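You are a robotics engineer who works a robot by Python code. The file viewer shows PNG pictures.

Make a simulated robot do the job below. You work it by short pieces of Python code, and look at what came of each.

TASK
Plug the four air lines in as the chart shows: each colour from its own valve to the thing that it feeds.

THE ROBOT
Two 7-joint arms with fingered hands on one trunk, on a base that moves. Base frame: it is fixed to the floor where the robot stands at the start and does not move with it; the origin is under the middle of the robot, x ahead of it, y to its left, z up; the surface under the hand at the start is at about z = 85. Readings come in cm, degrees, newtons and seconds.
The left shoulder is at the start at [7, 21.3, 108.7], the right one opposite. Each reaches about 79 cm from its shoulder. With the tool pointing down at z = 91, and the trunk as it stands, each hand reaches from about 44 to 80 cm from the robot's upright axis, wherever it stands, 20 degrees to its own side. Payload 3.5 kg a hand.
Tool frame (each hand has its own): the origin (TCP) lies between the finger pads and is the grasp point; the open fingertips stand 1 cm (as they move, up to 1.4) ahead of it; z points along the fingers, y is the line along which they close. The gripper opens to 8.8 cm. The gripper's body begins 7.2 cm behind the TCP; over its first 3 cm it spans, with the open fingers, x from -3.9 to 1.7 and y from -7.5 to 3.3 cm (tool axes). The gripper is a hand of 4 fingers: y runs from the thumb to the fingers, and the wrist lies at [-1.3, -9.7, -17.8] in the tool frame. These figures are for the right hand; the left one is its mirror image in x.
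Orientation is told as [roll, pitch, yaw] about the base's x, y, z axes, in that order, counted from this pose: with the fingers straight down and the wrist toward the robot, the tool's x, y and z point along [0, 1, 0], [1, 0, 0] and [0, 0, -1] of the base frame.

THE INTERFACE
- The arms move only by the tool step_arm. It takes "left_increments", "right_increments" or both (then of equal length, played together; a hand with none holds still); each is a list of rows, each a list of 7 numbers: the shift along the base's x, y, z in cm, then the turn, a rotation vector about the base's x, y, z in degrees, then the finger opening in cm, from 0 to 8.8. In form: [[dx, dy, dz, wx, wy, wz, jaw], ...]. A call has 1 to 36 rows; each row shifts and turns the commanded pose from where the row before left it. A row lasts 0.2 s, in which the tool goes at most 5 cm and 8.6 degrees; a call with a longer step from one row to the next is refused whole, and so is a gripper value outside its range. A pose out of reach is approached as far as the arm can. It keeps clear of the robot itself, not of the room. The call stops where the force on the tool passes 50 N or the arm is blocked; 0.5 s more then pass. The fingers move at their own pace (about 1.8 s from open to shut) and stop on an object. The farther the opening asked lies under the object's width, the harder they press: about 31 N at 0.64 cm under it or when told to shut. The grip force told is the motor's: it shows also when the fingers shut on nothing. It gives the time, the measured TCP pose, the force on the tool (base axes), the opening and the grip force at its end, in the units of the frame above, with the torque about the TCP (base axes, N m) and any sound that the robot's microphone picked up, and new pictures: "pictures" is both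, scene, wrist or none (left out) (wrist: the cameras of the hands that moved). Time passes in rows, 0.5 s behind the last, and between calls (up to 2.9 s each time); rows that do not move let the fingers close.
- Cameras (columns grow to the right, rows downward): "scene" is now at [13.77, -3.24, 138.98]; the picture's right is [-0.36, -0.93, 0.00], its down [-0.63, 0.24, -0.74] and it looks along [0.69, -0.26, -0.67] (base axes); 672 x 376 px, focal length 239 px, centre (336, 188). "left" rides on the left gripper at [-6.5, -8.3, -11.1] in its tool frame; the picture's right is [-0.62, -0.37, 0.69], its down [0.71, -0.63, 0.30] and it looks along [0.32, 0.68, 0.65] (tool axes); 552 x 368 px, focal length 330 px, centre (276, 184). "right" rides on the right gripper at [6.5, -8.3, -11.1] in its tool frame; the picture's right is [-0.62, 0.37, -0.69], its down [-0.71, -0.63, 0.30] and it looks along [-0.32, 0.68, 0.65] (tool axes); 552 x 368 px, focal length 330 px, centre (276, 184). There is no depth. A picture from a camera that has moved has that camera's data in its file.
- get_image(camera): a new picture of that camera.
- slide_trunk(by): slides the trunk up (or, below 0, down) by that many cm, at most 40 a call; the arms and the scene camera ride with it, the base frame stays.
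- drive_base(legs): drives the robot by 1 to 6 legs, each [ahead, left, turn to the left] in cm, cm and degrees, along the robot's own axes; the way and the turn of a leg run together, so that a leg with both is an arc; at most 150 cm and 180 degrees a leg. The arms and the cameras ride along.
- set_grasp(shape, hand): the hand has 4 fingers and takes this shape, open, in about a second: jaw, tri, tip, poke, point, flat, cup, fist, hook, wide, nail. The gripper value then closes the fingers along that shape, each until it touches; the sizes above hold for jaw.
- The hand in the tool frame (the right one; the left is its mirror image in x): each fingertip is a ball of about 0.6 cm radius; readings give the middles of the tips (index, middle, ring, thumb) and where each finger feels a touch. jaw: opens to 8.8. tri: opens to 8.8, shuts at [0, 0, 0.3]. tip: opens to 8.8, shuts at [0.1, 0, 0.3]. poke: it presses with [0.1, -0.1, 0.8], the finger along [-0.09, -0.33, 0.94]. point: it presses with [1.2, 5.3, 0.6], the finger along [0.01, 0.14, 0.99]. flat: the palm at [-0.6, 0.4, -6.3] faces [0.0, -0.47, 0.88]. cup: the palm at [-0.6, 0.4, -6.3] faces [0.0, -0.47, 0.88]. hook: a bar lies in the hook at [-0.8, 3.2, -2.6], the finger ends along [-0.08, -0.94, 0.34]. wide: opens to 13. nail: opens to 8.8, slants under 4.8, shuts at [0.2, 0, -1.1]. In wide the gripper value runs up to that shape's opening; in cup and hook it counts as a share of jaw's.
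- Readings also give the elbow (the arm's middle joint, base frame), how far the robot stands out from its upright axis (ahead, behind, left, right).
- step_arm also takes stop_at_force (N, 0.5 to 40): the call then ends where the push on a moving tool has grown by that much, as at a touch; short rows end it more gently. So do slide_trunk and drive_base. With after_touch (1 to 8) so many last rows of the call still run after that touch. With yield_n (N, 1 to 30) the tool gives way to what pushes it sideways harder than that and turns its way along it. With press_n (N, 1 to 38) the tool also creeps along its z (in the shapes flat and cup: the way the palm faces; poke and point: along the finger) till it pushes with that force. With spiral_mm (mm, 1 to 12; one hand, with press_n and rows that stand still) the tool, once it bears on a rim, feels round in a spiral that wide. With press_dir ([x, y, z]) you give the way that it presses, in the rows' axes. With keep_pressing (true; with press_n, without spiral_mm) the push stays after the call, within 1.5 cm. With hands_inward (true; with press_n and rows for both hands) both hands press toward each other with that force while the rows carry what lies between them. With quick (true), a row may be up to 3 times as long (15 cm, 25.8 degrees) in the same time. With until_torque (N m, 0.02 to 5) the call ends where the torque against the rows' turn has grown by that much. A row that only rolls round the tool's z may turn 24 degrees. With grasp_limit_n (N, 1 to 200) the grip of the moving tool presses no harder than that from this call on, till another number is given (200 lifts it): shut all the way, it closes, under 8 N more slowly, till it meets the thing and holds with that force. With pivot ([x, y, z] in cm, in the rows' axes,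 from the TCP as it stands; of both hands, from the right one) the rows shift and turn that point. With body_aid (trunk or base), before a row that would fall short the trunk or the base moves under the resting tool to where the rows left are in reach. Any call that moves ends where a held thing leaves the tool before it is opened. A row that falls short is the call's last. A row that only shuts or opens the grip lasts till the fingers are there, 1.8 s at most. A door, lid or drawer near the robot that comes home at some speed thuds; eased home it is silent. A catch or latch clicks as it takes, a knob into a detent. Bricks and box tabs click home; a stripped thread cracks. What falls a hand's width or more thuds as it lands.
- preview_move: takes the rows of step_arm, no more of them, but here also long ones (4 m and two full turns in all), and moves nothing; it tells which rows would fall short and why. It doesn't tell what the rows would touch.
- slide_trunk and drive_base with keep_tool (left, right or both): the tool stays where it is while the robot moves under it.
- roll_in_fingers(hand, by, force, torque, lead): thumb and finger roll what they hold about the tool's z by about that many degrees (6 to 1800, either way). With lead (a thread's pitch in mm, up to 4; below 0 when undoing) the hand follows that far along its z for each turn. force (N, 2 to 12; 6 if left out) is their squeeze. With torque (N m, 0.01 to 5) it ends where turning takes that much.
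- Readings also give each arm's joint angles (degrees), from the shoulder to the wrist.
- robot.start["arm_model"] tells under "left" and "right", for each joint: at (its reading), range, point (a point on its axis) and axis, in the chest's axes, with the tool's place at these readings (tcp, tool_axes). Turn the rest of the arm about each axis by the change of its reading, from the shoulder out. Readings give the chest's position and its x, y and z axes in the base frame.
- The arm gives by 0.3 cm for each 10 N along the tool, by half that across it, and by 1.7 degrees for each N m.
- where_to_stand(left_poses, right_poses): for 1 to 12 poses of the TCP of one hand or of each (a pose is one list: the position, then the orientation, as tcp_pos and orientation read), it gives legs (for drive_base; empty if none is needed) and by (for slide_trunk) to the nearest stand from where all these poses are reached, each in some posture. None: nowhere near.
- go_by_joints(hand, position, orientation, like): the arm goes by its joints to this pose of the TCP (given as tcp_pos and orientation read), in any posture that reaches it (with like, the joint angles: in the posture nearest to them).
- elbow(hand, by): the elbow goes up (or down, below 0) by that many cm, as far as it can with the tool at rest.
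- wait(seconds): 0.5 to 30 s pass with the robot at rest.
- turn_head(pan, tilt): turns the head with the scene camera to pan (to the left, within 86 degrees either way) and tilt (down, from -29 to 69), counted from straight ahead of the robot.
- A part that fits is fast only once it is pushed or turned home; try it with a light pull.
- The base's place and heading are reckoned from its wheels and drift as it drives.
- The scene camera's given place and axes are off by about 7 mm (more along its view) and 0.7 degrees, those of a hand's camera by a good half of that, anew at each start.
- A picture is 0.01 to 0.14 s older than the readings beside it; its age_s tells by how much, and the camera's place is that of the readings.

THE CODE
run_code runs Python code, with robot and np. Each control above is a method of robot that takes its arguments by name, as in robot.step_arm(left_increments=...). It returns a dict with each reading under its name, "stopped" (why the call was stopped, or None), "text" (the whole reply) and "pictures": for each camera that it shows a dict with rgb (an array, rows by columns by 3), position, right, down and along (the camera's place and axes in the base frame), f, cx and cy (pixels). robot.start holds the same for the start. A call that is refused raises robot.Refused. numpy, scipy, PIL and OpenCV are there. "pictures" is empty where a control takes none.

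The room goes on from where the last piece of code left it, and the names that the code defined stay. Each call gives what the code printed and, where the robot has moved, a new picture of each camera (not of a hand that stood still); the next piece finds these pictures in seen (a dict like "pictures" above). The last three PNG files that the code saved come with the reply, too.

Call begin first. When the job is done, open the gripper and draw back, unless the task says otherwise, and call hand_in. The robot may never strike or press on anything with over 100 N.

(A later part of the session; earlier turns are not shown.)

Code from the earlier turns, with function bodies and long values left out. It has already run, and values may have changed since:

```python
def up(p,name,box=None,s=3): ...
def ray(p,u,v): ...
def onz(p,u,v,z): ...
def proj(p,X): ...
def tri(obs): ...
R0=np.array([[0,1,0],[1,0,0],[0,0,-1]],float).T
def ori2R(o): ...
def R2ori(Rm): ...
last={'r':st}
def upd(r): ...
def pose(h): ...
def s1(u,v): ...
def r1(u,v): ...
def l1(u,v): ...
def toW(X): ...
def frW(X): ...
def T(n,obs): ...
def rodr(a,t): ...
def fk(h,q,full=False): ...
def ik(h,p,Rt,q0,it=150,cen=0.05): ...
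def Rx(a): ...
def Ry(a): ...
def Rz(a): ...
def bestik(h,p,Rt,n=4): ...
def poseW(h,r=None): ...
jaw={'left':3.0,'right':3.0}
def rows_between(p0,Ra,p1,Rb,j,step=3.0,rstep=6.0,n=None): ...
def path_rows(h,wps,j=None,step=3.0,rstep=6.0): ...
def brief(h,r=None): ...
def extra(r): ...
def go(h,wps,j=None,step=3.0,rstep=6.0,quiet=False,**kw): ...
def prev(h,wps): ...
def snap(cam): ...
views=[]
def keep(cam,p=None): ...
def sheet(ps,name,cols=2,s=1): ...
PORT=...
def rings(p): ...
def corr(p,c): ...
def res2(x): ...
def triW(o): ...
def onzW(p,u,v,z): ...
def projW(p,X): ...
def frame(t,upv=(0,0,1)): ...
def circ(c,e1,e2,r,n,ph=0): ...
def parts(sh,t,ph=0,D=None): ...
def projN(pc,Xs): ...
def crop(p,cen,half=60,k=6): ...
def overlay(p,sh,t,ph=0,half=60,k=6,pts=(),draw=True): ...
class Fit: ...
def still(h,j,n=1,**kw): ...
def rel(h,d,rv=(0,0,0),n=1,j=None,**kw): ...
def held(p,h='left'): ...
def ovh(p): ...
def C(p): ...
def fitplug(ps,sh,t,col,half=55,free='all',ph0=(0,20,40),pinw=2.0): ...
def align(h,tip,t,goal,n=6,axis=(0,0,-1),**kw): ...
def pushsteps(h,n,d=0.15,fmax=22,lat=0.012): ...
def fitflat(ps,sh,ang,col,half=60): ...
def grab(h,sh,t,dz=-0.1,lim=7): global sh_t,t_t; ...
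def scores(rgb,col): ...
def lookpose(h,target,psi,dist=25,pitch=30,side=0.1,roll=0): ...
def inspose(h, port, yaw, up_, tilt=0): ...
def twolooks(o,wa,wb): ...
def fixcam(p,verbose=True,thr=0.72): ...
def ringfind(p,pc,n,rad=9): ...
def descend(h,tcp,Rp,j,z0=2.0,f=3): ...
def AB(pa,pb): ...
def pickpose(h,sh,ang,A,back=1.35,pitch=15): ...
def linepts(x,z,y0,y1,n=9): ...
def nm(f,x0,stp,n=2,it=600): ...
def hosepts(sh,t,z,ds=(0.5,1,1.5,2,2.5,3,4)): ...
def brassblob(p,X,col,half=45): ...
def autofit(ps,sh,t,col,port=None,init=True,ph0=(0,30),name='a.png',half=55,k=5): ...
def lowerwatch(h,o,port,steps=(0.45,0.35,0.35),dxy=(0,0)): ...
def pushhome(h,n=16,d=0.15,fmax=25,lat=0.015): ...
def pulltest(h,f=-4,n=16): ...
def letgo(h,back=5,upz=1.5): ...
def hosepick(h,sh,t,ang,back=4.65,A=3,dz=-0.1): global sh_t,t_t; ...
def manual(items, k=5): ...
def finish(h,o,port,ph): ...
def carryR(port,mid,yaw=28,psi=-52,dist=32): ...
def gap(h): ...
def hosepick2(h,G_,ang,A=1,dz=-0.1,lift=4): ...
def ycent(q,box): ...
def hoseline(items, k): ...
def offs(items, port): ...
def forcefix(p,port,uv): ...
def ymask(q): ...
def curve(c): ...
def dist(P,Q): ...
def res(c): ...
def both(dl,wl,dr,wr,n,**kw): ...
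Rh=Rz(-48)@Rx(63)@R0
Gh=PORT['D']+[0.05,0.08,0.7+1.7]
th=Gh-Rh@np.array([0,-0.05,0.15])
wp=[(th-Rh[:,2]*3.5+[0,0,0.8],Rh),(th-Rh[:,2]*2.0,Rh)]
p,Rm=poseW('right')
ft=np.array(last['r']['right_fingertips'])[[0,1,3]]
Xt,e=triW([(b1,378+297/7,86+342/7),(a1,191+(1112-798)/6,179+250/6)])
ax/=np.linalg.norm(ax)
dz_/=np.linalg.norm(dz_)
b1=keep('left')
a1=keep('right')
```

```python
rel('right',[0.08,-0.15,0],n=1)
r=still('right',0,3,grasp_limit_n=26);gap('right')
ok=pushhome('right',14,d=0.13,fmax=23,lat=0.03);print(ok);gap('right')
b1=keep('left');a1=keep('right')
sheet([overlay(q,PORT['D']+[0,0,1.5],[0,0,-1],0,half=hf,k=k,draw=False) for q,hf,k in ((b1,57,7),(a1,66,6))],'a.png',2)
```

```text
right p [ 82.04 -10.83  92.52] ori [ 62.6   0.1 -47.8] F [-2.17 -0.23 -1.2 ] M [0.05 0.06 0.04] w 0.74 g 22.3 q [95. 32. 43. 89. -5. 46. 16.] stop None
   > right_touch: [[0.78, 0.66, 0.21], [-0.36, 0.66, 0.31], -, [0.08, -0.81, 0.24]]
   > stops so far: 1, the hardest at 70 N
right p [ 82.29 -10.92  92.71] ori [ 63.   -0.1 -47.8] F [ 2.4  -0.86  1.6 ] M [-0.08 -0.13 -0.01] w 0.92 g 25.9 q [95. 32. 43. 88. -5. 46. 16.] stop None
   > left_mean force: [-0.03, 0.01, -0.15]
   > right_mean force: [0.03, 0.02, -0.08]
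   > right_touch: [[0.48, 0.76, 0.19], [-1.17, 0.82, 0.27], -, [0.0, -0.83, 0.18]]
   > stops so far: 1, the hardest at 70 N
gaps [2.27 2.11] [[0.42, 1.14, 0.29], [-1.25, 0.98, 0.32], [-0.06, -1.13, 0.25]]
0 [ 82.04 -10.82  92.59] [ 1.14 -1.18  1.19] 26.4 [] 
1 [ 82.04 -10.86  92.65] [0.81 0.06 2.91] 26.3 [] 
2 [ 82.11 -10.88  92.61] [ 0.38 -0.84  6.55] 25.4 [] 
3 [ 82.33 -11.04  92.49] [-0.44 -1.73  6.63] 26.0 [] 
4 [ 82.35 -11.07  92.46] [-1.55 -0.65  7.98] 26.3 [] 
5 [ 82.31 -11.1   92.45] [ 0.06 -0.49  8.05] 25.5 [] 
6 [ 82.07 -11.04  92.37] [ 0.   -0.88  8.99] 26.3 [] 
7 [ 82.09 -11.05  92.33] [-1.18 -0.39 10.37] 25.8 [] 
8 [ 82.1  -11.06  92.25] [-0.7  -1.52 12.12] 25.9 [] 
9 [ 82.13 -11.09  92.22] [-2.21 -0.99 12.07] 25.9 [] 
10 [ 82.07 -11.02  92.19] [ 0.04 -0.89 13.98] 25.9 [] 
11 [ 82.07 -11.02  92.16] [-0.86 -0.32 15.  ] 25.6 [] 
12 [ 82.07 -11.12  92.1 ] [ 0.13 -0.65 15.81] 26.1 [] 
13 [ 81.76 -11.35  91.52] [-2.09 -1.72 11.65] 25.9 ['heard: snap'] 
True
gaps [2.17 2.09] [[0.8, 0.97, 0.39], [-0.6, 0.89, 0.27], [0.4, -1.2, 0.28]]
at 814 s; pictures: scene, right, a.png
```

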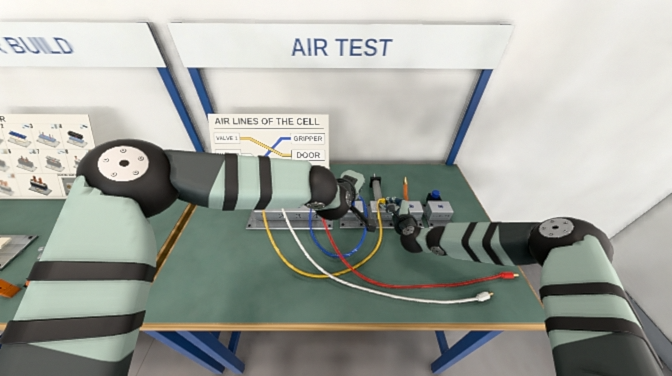

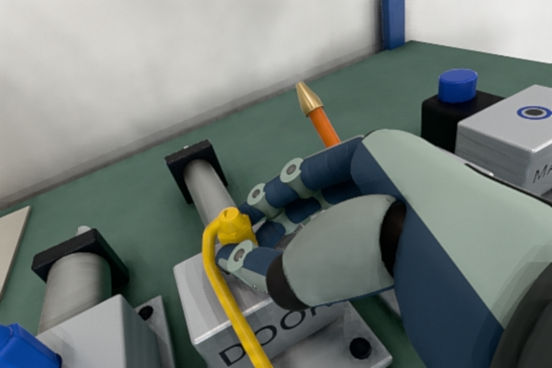

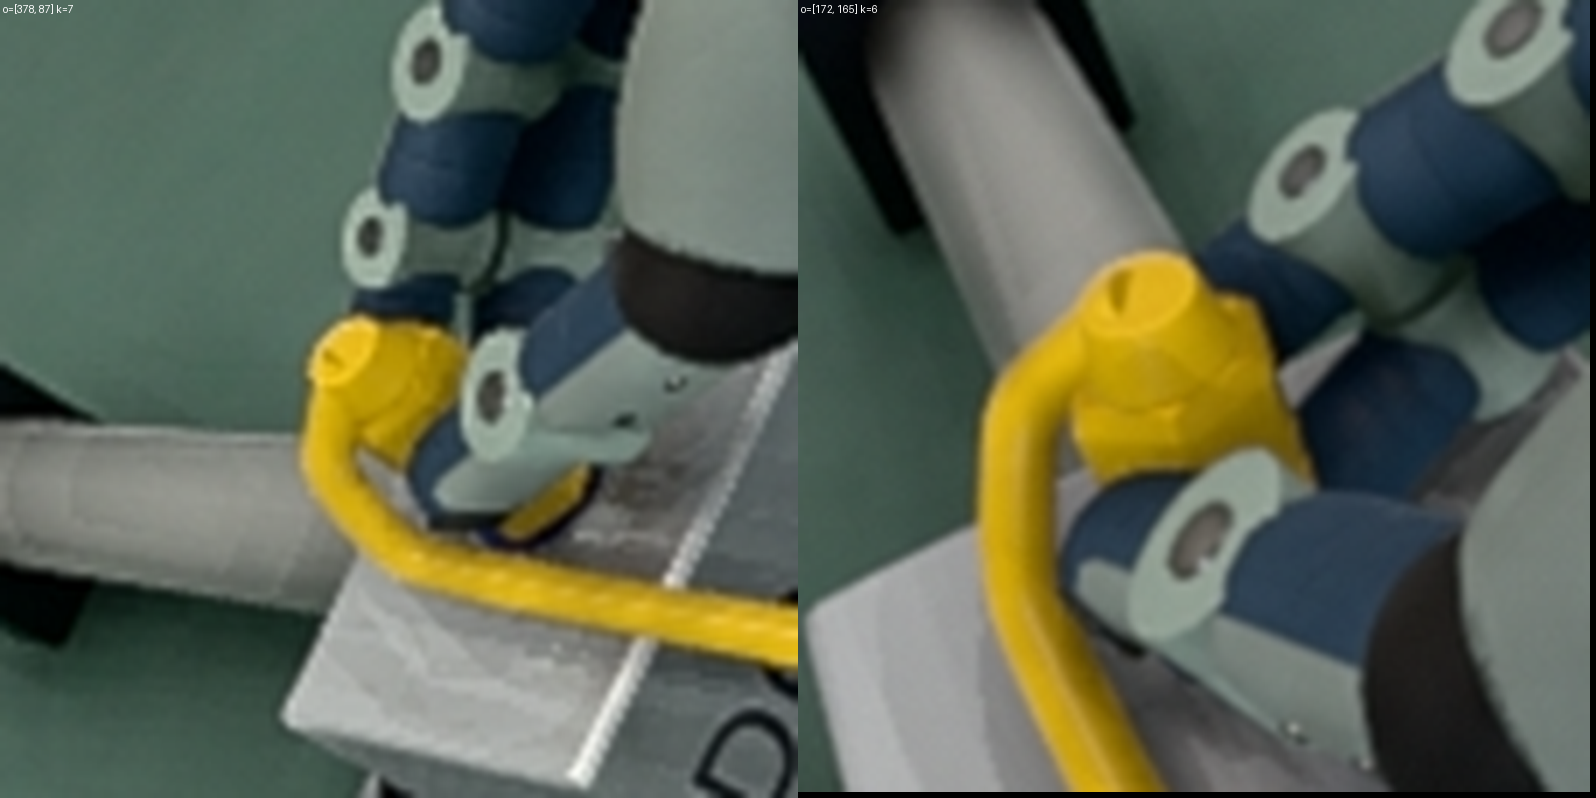

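```python
rel('right',[0.1,0.12,0.5],n=2)
still('right',0,3,grasp_limit_n=15);gap('right')
r=pulltest('right',f=-4,n=12);gap('right')
upd(robot.step_arm(right_increments=[[0,0,-0.3,0,0,0,0]]))
jaw['right']=3.0
upd(robot.step_arm(right_increments=[[0,0,0,0,0,0,3.0]]*2))
p,Rm=poseW('right');rel('right',-Rm[:,2]*4+[0,0,2.0],n=6)
b1=fixcam(keep('left'));a1=fixcam(keep('right'))
sheet([overlay(q,PORT['D'],[0,0,-1],15,half=hf,k=k,draw=True,pts=[PORT['D']]) for q,hf,k in ((b1,44,9),(a1,66,6))],'a.png',2)
```

```text
right p [ 81.83 -11.14  91.67] ori [ 62.7   0.2 -47.8] F [-4.91 -2.53  5.8 ] M [-0.02  0.08  0.01] w 0.41 g 25.9 q [94. 32. 42. 87. -7. 46. 16.] stop None
   > right_touch: [[0.91, 0.6, 0.37], [-0.49, 0.69, 0.7], -, [0.45, -0.86, 0.27]]
   > stops so far: 1, the hardest at 70 N
right p [ 81.87 -11.09  91.71] ori [ 62.8   0.3 -47.8] F [-4.46 -2.57  4.8 ] M [ 0.04  0.14 -0.06] w 0.49 g 15.4 q [94. 32. 42. 87. -7. 46. 16.] stop None
   > left_mean force: [-0.03, 0.16, -0.17]
   > right_mean force: [-5.26, -0.35, 5.68]
   > right_touch: [[0.91, 0.61, 0.37], [-0.47, 0.64, 0.59], -, [0.15, -0.81, 0.3]]
   > stops so far: 1, the hardest at 70 N
gaps [2.03 2.08] [[0.88, 0.88, 0.4], [-0.63, 0.93, 0.27], [0.16, -1.15, 0.27]]
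0 [ 81.9  -11.12  91.72] [-2.87 -1.83  3.9 ] [] 
1 [ 81.98 -11.    91.73] [-2.2  -1.15  2.78] [] 
2 [ 81.96 -10.99  91.76] [-3.33 -1.86  1.1 ] [] 
3 [ 81.8  -11.23  91.87] [-2.36 -1.04 -0.17] [] 
4 [ 81.96 -11.13  91.82] [-2.72  0.01 -0.12] [] 
5 [ 81.89 -11.12  92.04] [-2.44 -0.1   0.15] [] 
6 [ 82.   -11.13  92.03] [-2.42  1.29 -1.72] [] 
7 [ 81.93 -11.17  92.24] [-3.2   0.06 -2.94] [] 
8 [ 81.92 -11.19  92.23] [-2.89 -0.25 -3.95] [] 
9 [ 81.88 -11.17  92.35] [-3.66 -0.24 -5.13] [] 
gaps [2.06 1.98] [[0.66, 0.98, 0.39], [-0.67, 0.9, 0.39], [-0.06, -1.08, 0.3]]
right p [ 79.4  -13.67  96.38] ori [ 62.8   0.1 -47.8] F [0.01 0.76 0.  ] M [ 0.01 -0.01 -0.01] w 2.94 g 0.0 q [103.  40.  41. 100.  -4.  48.  14.] stop None
   > stops so far: 1, the hardest at 70 N
left []
right []
at 827 s; pictures: scene, right, a.png
```

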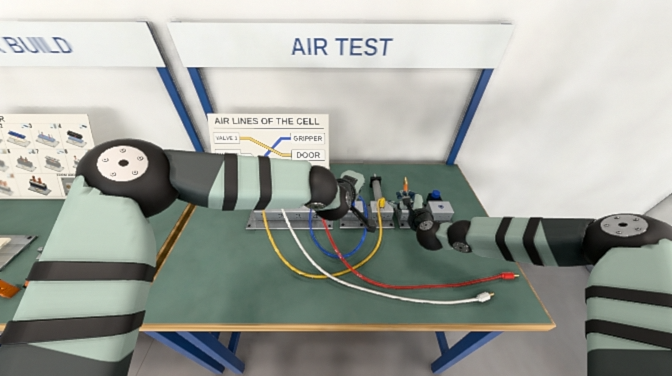

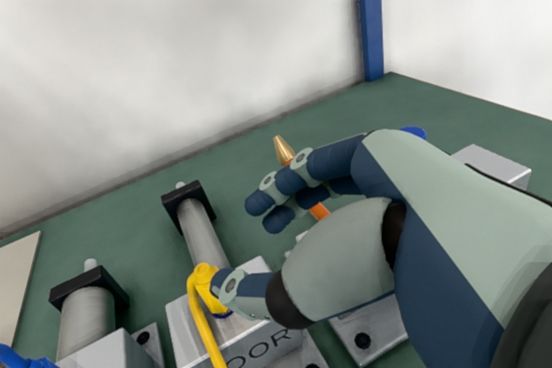

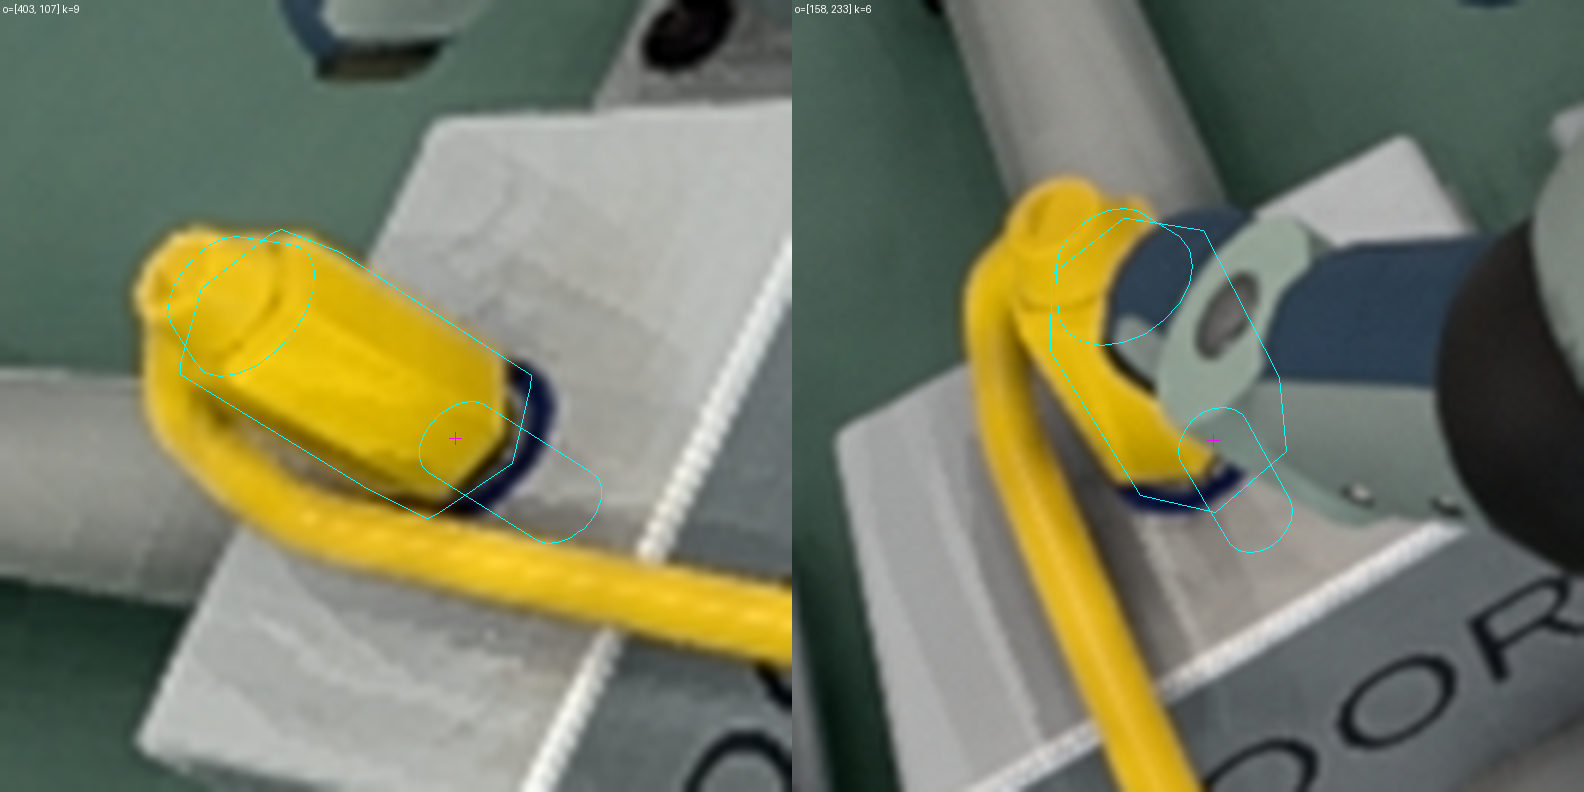

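```python
ims=[overlay(b1,PORT[n],[0,0,-1],15,half=40,k=8,draw=True,pts=[PORT[n]]) for n in 'DG']
for i in (182,184,186):
    v=views[i];print(i,v['cam'])
    ims.append(overlay(v,PORT['G'],[0,0,-1],15,half=40,k=8,draw=True,pts=[PORT['G']]))
v=[q for q in views[186:] if q['cam']=='left'][1]
ims.append(overlay(v,PORT['G'],[0,0,-1],15,half=40,k=8,draw=True,pts=[PORT['G']]))
sheet(ims,'a.png',3)
```

```text
182 left
184 left
186 left
at 827 s; pictures: a.png
```

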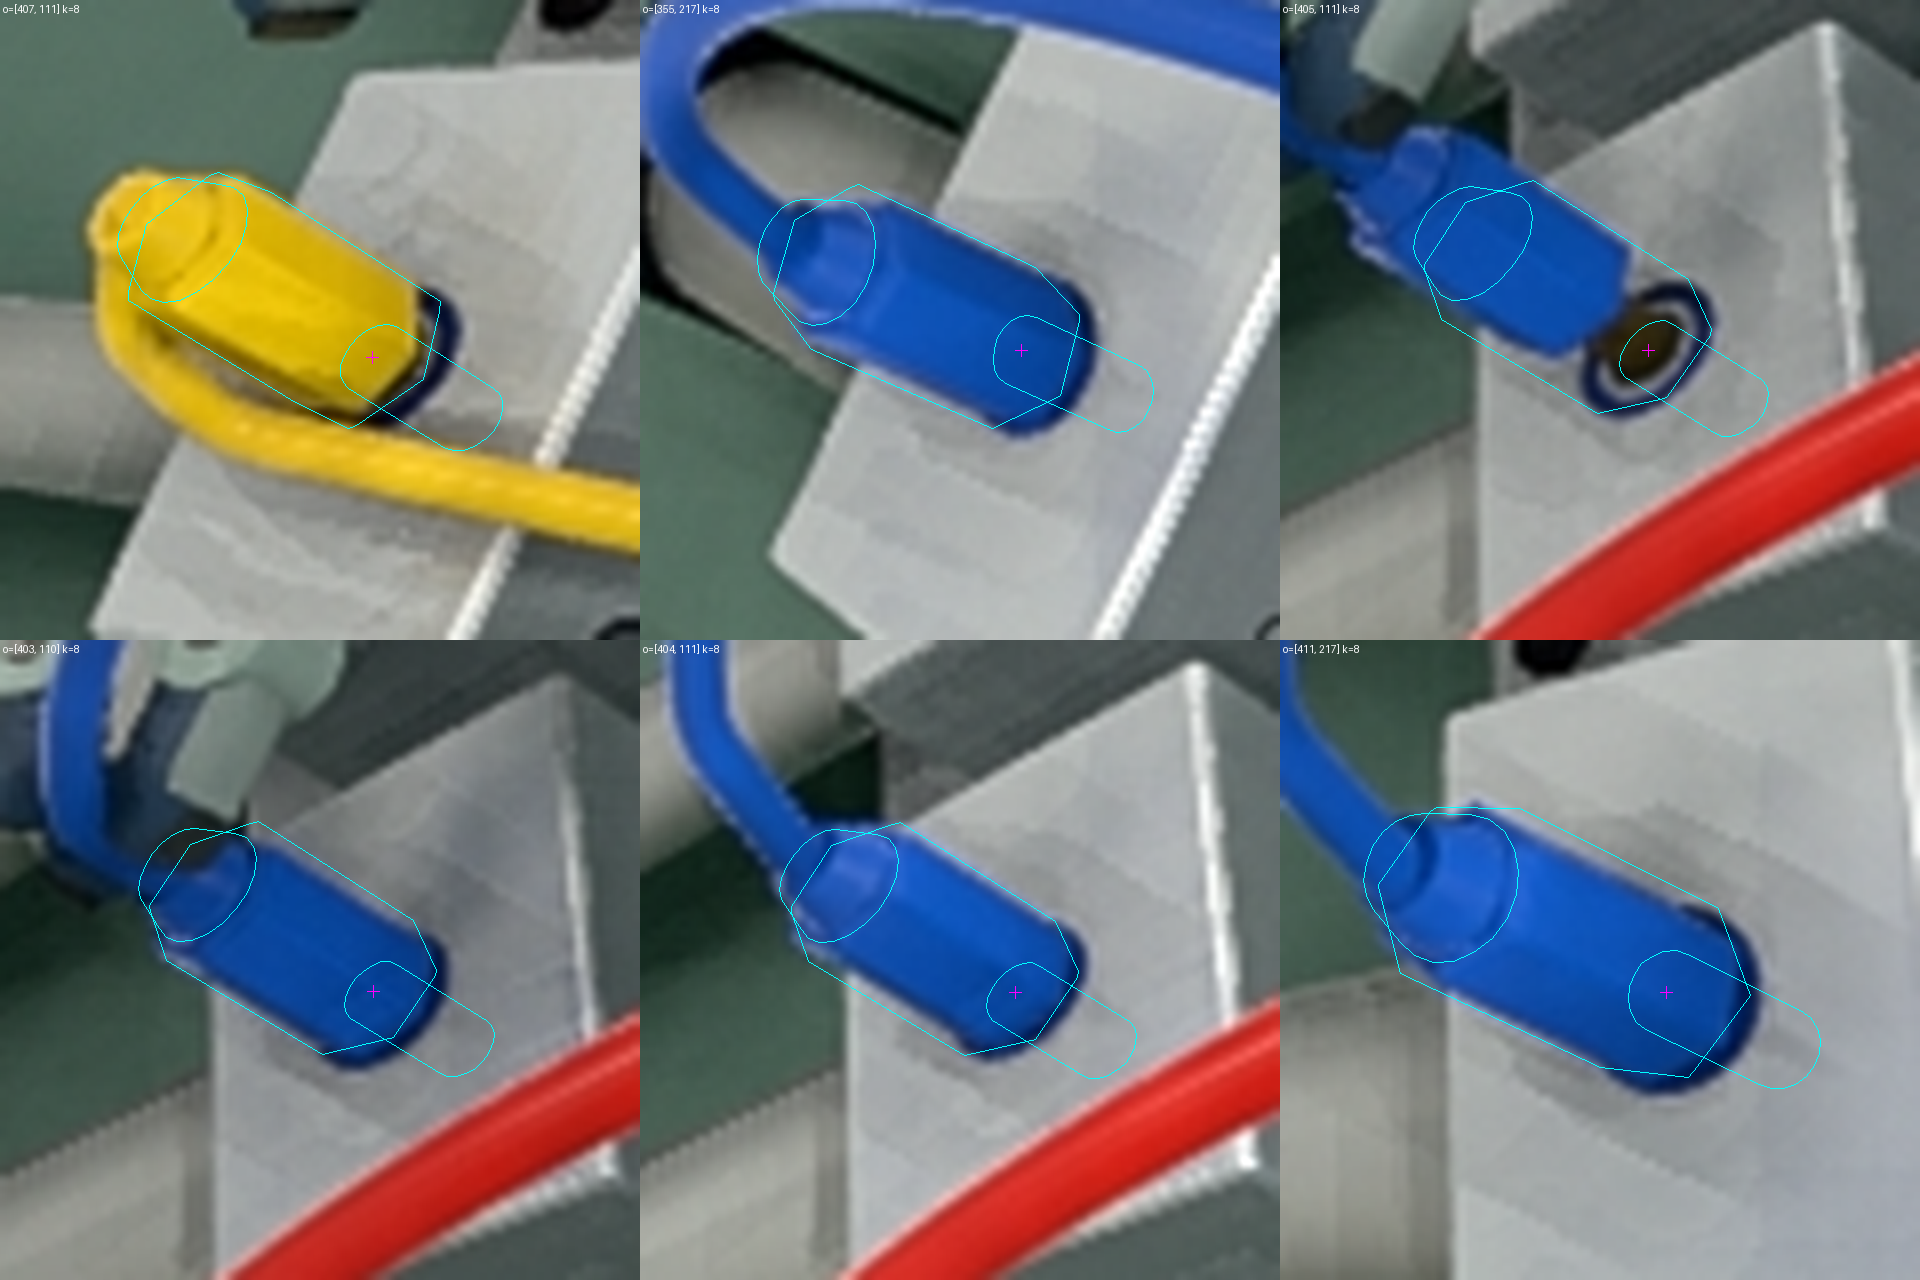

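```python
for z in (90.35,90.5):
    P=[(onzW(b1,407+u/8,111+v/8,z)-PORT['D'])[:2] for u,v in [(412,288),(418,363),(365,412),(290,385)]]
    print(z,[(np.round(q,2).tolist(),round(np.degrees(np.arctan2(q[1],q[0]))%360)) for q in P])
up(b1,'a.png',(405,110,485,190),10)
```

```text
90.35 [([-0.38, -0.7], 241), ([-0.91, 0.14], 171), ([-0.54, 0.74], 126), ([0.62, 0.51], 39)]
90.5 [([-0.55, -0.63], 229), ([-1.07, 0.21], 169), ([-0.71, 0.79], 132), ([0.45, 0.57], 52)]
at 827 s; pictures: a.png
```

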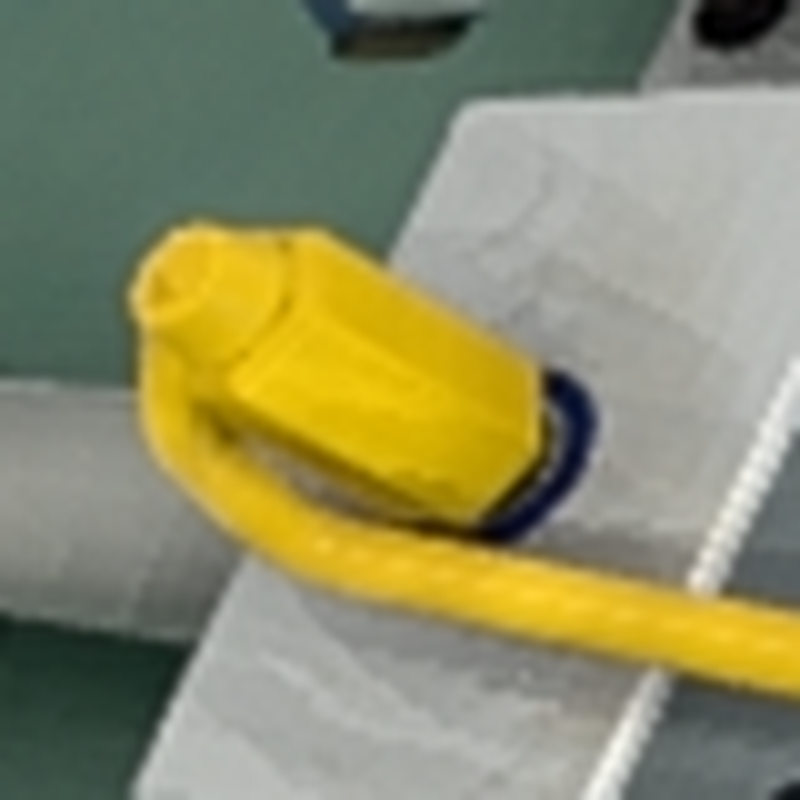

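```python
w1=lookpose('left',PORT['D']+[0,0,2.5],-15,39,pitch=26,roll=10,side=0.05);print(w1[0])
go('left',[w1],step=1.5,quiet=True)
Rv=Rz(-25)@R0
p,Rm=poseW('right')
wp=[(np.array([80,-14,99.]),Rz(-38)@Rx(35)@R0),(PORT['D']+[0,0,7.0],Rv)]
prev('right',wp)
go('right',wp,step=1.2,rstep=5,j=0,grasp_limit_n=20)
r=still('right',0,4);gap('right')
b1=fixcam(keep('left'));a1=fixcam(keep('right'))
p,Rm=poseW('right');ft=np.array(last['r']['right_fingertips'])[[0,1,3]]
sheet([overlay(q,PORT['D']+[0,0,3.3],[0,0,-1],15,half=hf,k=k,draw=False,pts=[PORT['D'],PORT['D']+[0,0,3.6]]+[p+Rm@f for f in ft]) for q,hf,k in ((b1,44,9),(a1,66,6))],'a.png',2)
```

```text
[ 64.14   1.38 107.92]
every row is in reach
right fingertips at the last pose, as now bent (base frame): [[74.0, -41.6, 96.9], [73.0, -42.6, 96.9], [70.1, -41.5, 101.9], [70.6, -38.9, 97.0]]
right p [ 82.2  -10.45  97.19] ori [  0.3   0.1 -25. ] F [0.54 0.   0.2 ] M [0.01 0.02 0.03] w 0.0 g 20.1 q [112.   2.  39.  58.  52.  -6.  -4.] stop None
   > stops so far: 1, the hardest at 70 N
right p [ 82.18 -10.44  97.18] ori [  0.3   0.1 -25. ] F [ 1.06 -0.76 -0.5 ] M [0.05 0.01 0.01] w 0.0 g 20.4 q [112.   3.  39.  58.  52.  -6.  -4.] stop None
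   > left_mean force: [0.0, 0.06, 0.01]
   > right_mean force: [0.0, -0.1, -0.03]
   > stops so far: 1, the hardest at 70 N
gaps [0.35 0.29] [[0.68, 0.1, 0.33], [-0.77, 0.04, 0.24], [0.05, -0.25, 0.15]]
left [('B', [0.6, -0.4], 0.91)]
right [('M', [-2.6, 0.2], 0.9)]
at 833 s; pictures: scene, right, left, a.png
```

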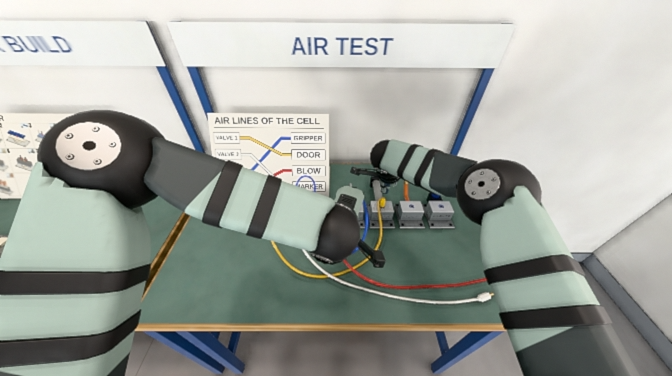

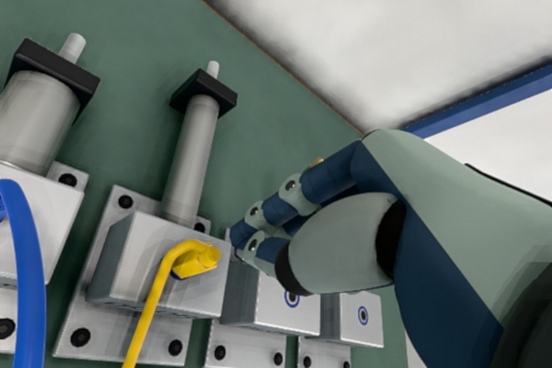

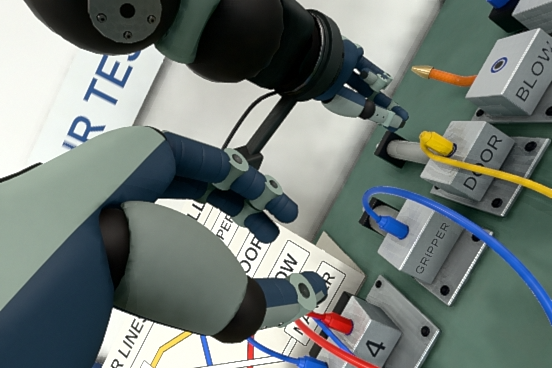

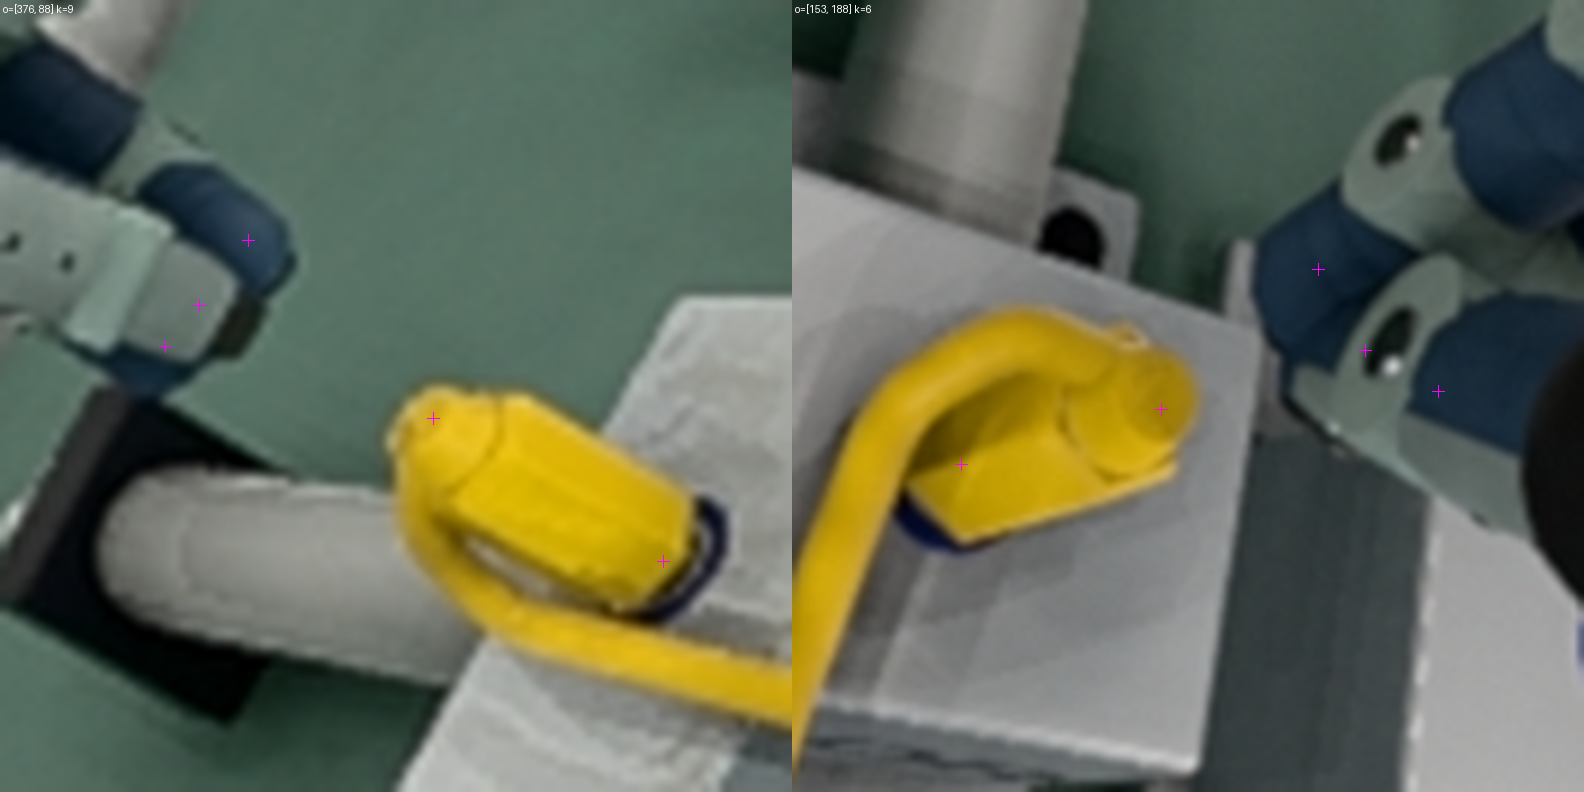

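```python
jaw['right']=0.3
upd(robot.step_arm(right_increments=[[0,0,0,0,0,0,0.3]]*3));gap('right')
ft=np.array(last['r']['right_fingertips'])[[0,1,3]]
A_=2*(ft[1:,:2]-ft[0,:2]);cc=np.linalg.solve(A_,(ft[1:,:2]**2).sum(1)-(ft[0,:2]**2).sum());print('pocket',cc)
tg=PORT['D']+[0,0,5.2]-Rv@np.r_[cc,0]
go('right',[(tg,Rv)],step=0.5)
p,_=poseW('right');e=tg-p
r=rel('right',[0.7*e[0],0.7*e[1],-1.6],n=10,stop_at_force=2)
b1=fixcam(keep('left'));a1=fixcam(keep('right'))
sheet([overlay(q,PORT['D']+[0,0,2.3],[0,0,-1],15,half=hf,k=k,draw=False,pts=[PORT['D'],PORT['D']+[0,0,3.6]]) for q,hf,k in ((b1,44,9),(a1,66,6))],'a.png',2)
```

```text
gaps [1.54 1.51] [[0.65, 0.79, 0.38], [-0.75, 0.76, 0.28], [-0.02, -0.75, 0.15]]
pocket [-0.04  0.17]
right p [ 82.06 -10.54  95.32] ori [ -0.3   0.  -25.1] F [ 0.22  0.52 -0.2 ] M [ 0.01 -0.01  0.02] w 0.41 g 0.1 q [109.   2.  38.  58.  51.  -5.  -3.] stop None
   > stops so far: 1, the hardest at 70 N
right p [ 81.9  -10.52  94.42] ori [ -0.3   0.  -25.1] F [ 0.23 -0.56  1.4 ] M [-0.02  0.01  0.  ] w 0.43 g 0.0 q [109.   2.  38.  59.  50.  -4.  -2.] stop stopped in row 8 (right hand): the force on the tool changed by as much as was asked; the commanded pose now lies on the row's line, as far along as the tool got
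   > right_touch: [[0.46, 0.69, 0.86], -, -, -]
   > stops so far: 1, the hardest at 70 N
   > stopped in row 8 (right hand): the force on the tool changed by as much as was asked; the commanded pose now lies on the row's line, as far along as the tool got
left [('B', [0.6, -0.4], 0.91)]
right [('M', [-1.2, -1.4], 0.89)]
at 837 s; pictures: scene, right, a.png
```

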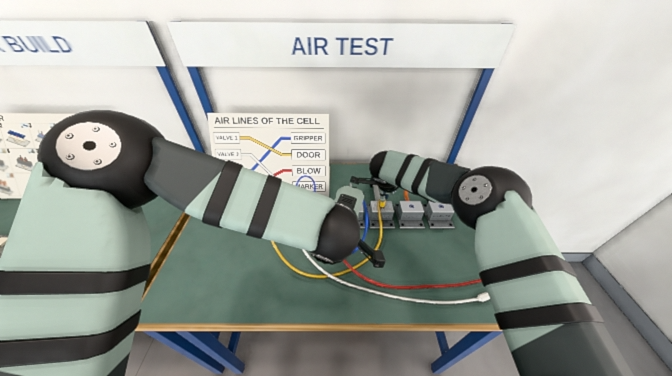

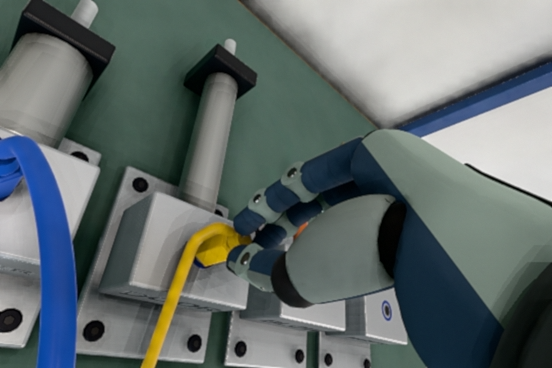

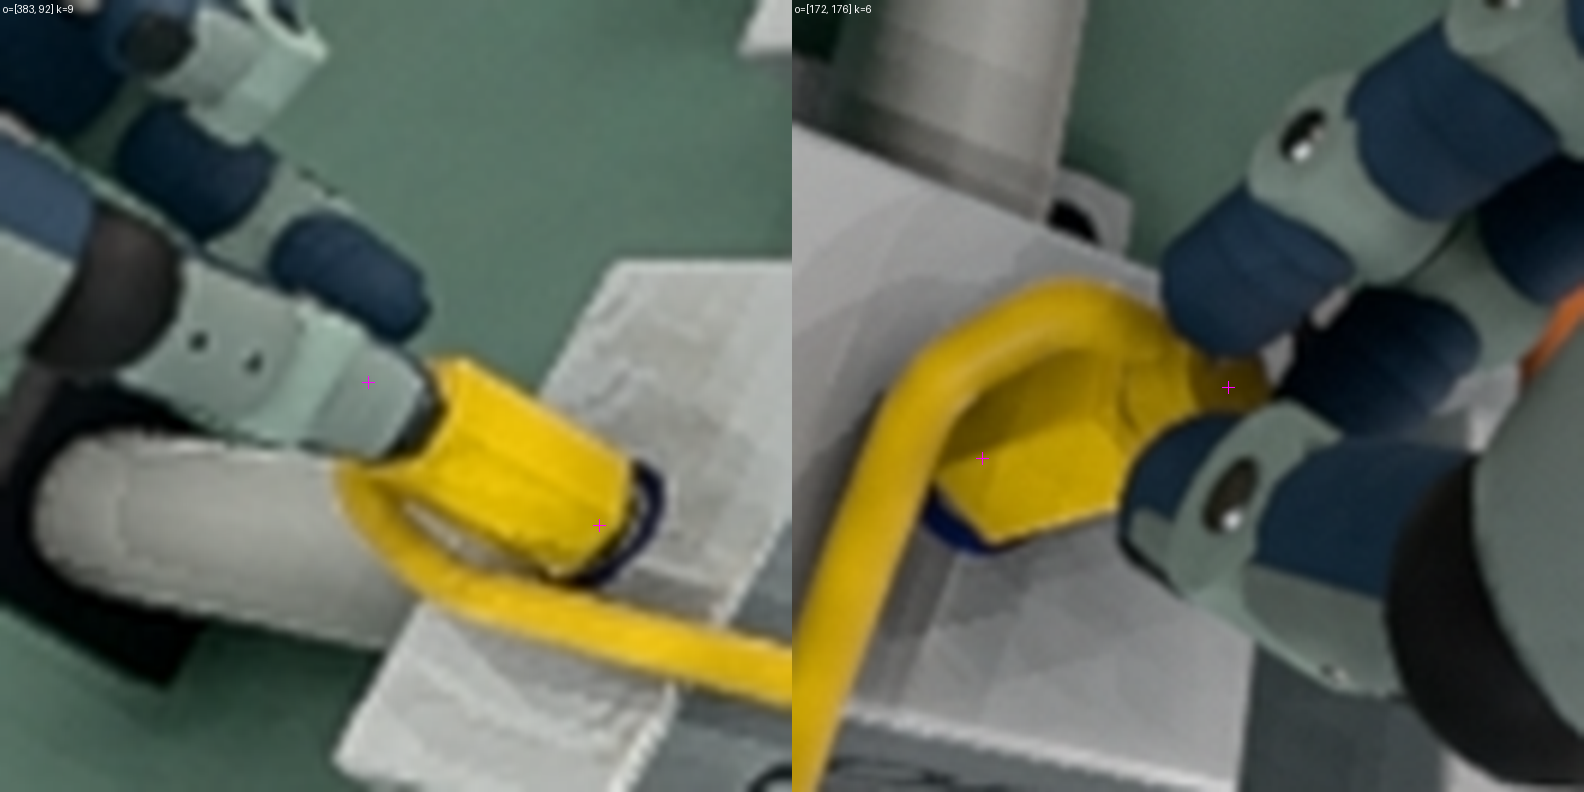

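```python
def presshome(h,n=14,d=0.12,fmax=22,lat=0.02):
    adj=np.zeros(3);snapped=False;j=float(jaw[h])
    for i in range(n):
        rows=[[*map(float,frW(np.array([0,0,-d])+adj)),0,0,0,j],[0]*6+[j],[0]*6+[j]]
        r=upd(robot.step_arm(**{h+'_increments':rows}))
        F=toW(r.get(h+'_mean force',r[h+'_force']));p,_=poseW(h)
        snd=[l for l in r['text'].split('\n') if 'heard' in l]
        print(i,p,F,r[h+'_width'],r.get(h+'_touch'),snd,r['stopped'] or '')
        adj=np.clip(np.r_[F[:2],0]*lat,-0.05,0.05)
        if snd: snapped=True
        if F[2]>fmax or r['stopped'] or np.linalg.norm(F[:2])>6 or (snapped and F[2]>10): break
    return snapped
print(presshome('right',12,fmax=20))
b1=fixcam(keep('left'));a1=fixcam(keep('right'))
sheet([overlay(q,PORT['D']+[0,0,2.3],[0,0,-1],15,half=hf,k=k,draw=False,pts=[PORT['D'],PORT['D']+[0,0,3.25]]) for q,hf,k in ((b1,44,9),(a1,66,6))],'a.png',2)
```

```text
0 [ 81.89 -10.53  94.38] [0.07 0.38 0.89] 0.55 [[0.57, 0.61, 0.79], [-0.44, 0.52, 0.87], None, None] [] 
1 [ 82.03 -10.56  94.33] [ 0.47 -1.3   3.26] 0.31 [[0.51, 0.51, 0.66], [-0.42, 0.45, 1.05], None, None] [] 
2 [ 81.97 -10.48  94.3 ] [-0.12 -0.36  4.86] 0.36 [[0.51, 0.54, 0.67], [-0.4, 0.45, 0.97], None, None] [] 
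3 [ 81.97 -10.57  94.19] [ 1.   -1.04  2.56] 0.32 [[0.53, 0.61, 0.48], [-0.52, 0.5, 0.81], None, None] [] 
4 [ 81.84 -10.66  94.02] [ 1.41 -1.59  3.44] 0.48 [[0.49, 0.47, 0.42], [-0.46, 0.46, 0.88], None, [0.09, -0.34, 0.41]] [] 
5 [ 81.89 -10.65  93.91] [ 0.62 -1.18  4.34] 0.37 [[0.5, 0.79, 0.64], None, None, [0.0, -0.1, 0.24]] [] 
6 [ 81.99 -10.61  93.91] [ 0.22 -0.84  7.35] 0.16 [[0.38, 0.68, 0.5], [-0.41, 0.2, 0.48], None, [-0.03, -0.24, 0.37]] [] 
7 [ 82.01 -10.65  93.87] [ 0.42 -0.58  7.1 ] 0.11 [[0.48, 0.72, 0.53], [-0.44, 0.14, 0.52], None, [0.1, -0.29, 0.4]] [] 
8 [ 82.04 -10.65  93.81] [-0.06 -0.78  9.24] 0.11 [[0.52, 0.59, 0.55], [-0.38, 0.14, 0.57], None, [0.07, -0.26, 0.51]] [] 
9 [ 82.04 -10.61  93.78] [-0.21 -1.32  9.92] 0.11 [[0.5, 0.65, 0.5], [-0.39, 0.12, 0.59], None, [0.07, -0.3, 0.42]] [] 
10 [ 82.12 -10.55  93.59] [ 0.33 -0.47 10.05] 0.12 [[0.49, 0.61, 0.43], [-0.44, 0.08, 0.63], None, [-0.03, -0.26, 0.47]] [] 
11 [ 82.06 -10.66  93.58] [-0.18 -1.27 11.81] 0.17 [[0.53, 0.55, 0.53], [-0.46, 0.03, 0.6], None, [-0.02, -0.37, 0.51]] [] 
False
left [('B', [0.4, -1.2], 0.91)]
right []
at 848 s; pictures: scene, right, a.png
```

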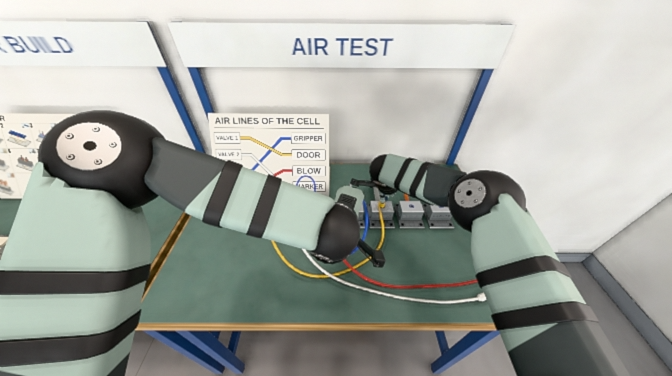

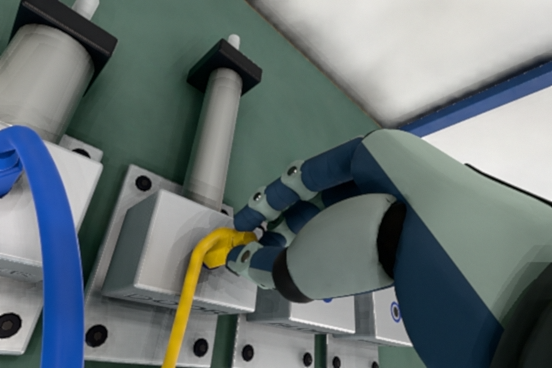

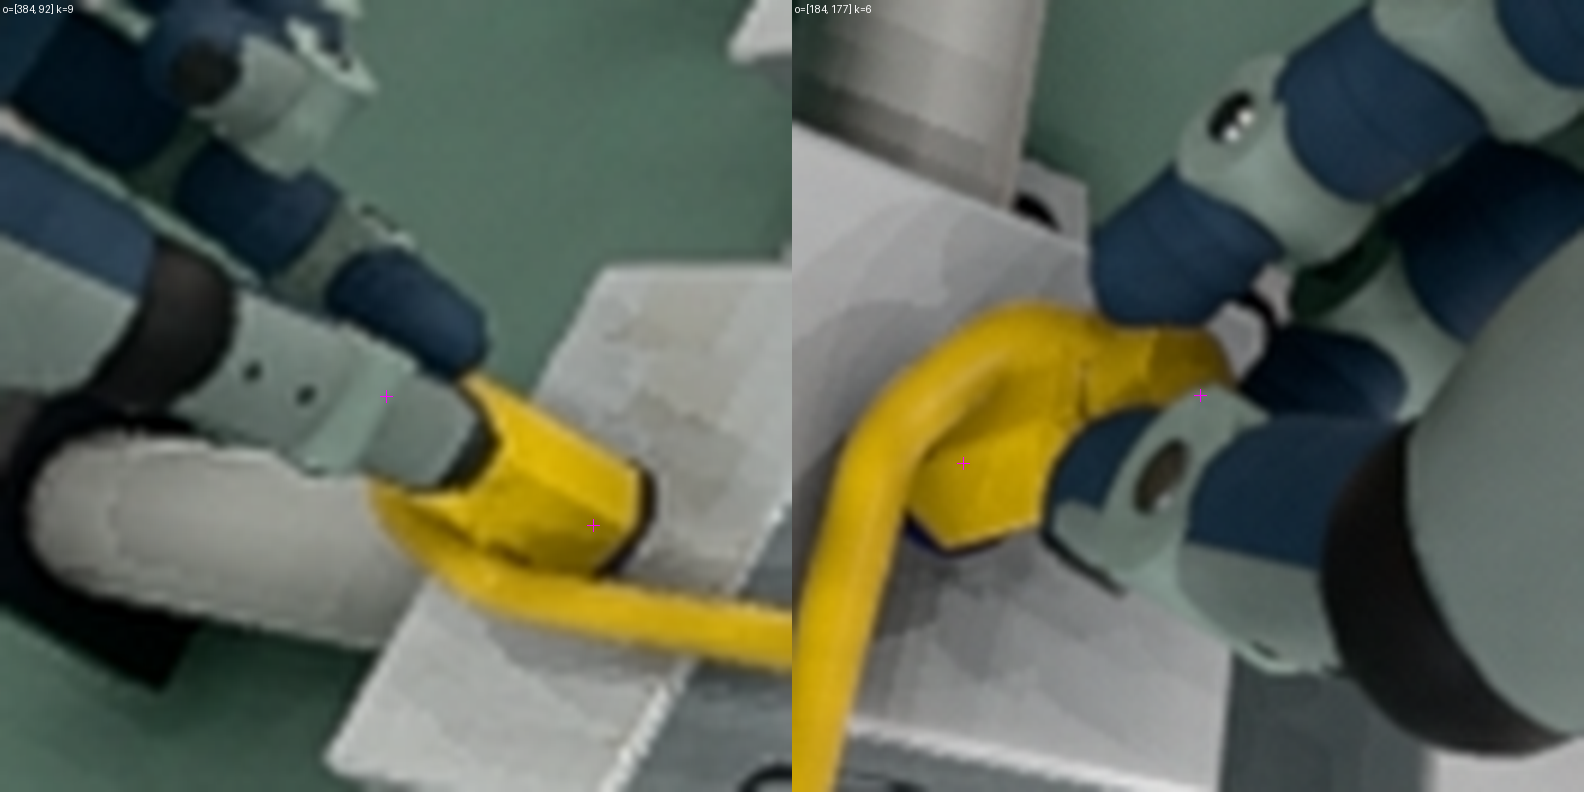

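```python
print(presshome('right',10,d=0.15,fmax=19.5))
rel('right',[0,0,1.0],n=3)
jaw['right']=1.5
upd(robot.step_arm(right_increments=[[0,0,0,0,0,0,1.5]]*2))
rel('right',[0,0,3.0],n=3)
b1=fixcam(keep('left'));a1=fixcam(keep('right'))
sheet([overlay(q,PORT[n],[0,0,-1],15,half=hf,k=k,draw=True,pts=[PORT[n]]) for q,hf,k,n in ((b1,33,9,'D'),(b1,33,9,'G'),(a1,50,6,'D'))],'a.png',3)
```

```text
0 [ 82.08 -10.69  93.54] [-0.82 -0.9  13.51] 0.14 [[0.52, 0.55, 0.53], [-0.4, 0.16, 0.61], None, [0.11, -0.39, 0.51]] [] 
1 [ 82.08 -10.69  93.54] [-0.45 -0.89 13.18] 0.14 [[0.49, 0.64, 0.46], [-0.41, 0.07, 0.62], None, [0.02, -0.47, 0.53]] [] 
2 [ 82.   -10.79  93.46] [ 0.23 -1.01 16.05] 0.15 [[0.46, 0.55, 0.51], [-0.4, -0.03, 0.65], None, [0.01, -0.38, 0.46]] [] 
3 [ 82.02 -10.82  93.43] [ 0.7   0.09 17.27] 0.17 [[0.47, 0.56, 0.48], [-0.44, -0.02, 0.56], None, [-0.07, -0.49, 0.42]] [] 
4 [ 82.03 -10.82  93.41] [ 0.32 -1.26 18.72] 0.18 [[0.5, 0.64, 0.46], [-0.3, 0.03, 0.45], None, [0.03, -0.5, 0.52]] [] 
5 [ 82.21 -10.82  93.28] [-0.2  -0.31 20.03] 0.22 [[0.48, 0.54, 0.48], [-0.36, 0.0, 0.43], None, [0.05, -0.5, 0.5]] [] 
False
right p [ 82.02 -10.75  93.48] ori [ -0.1  -0.1 -25.2] F [ 0.1 -0.5  7.6] M [-0.03 -0.04  0.  ] w 0.13 g 0.3 q [107.   2.  37.  57.  49.  -4.  -2.] stop None
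   > right_touch: [[0.51, 0.59, 0.57], [-0.4, 0.05, 0.59], -, [-0.03, -0.29, 0.46]]
   > stops so far: 1, the hardest at 70 N
right p [ 81.87 -11.01  96.01] ori [ -0.2   0.  -25.1] F [0.7  0.39 0.2 ] M [0.01 0.03 0.01] w 1.29 g 0.0 q [111.   3.  38.  60.  51.  -5.  -3.] stop None
   > stops so far: 1, the hardest at 70 N
left [('B', [2.2, 0.2], 0.91)]
right [('M', [-0.6, -1.4], 0.9)]
at 856 s; pictures: scene, right, a.png
```

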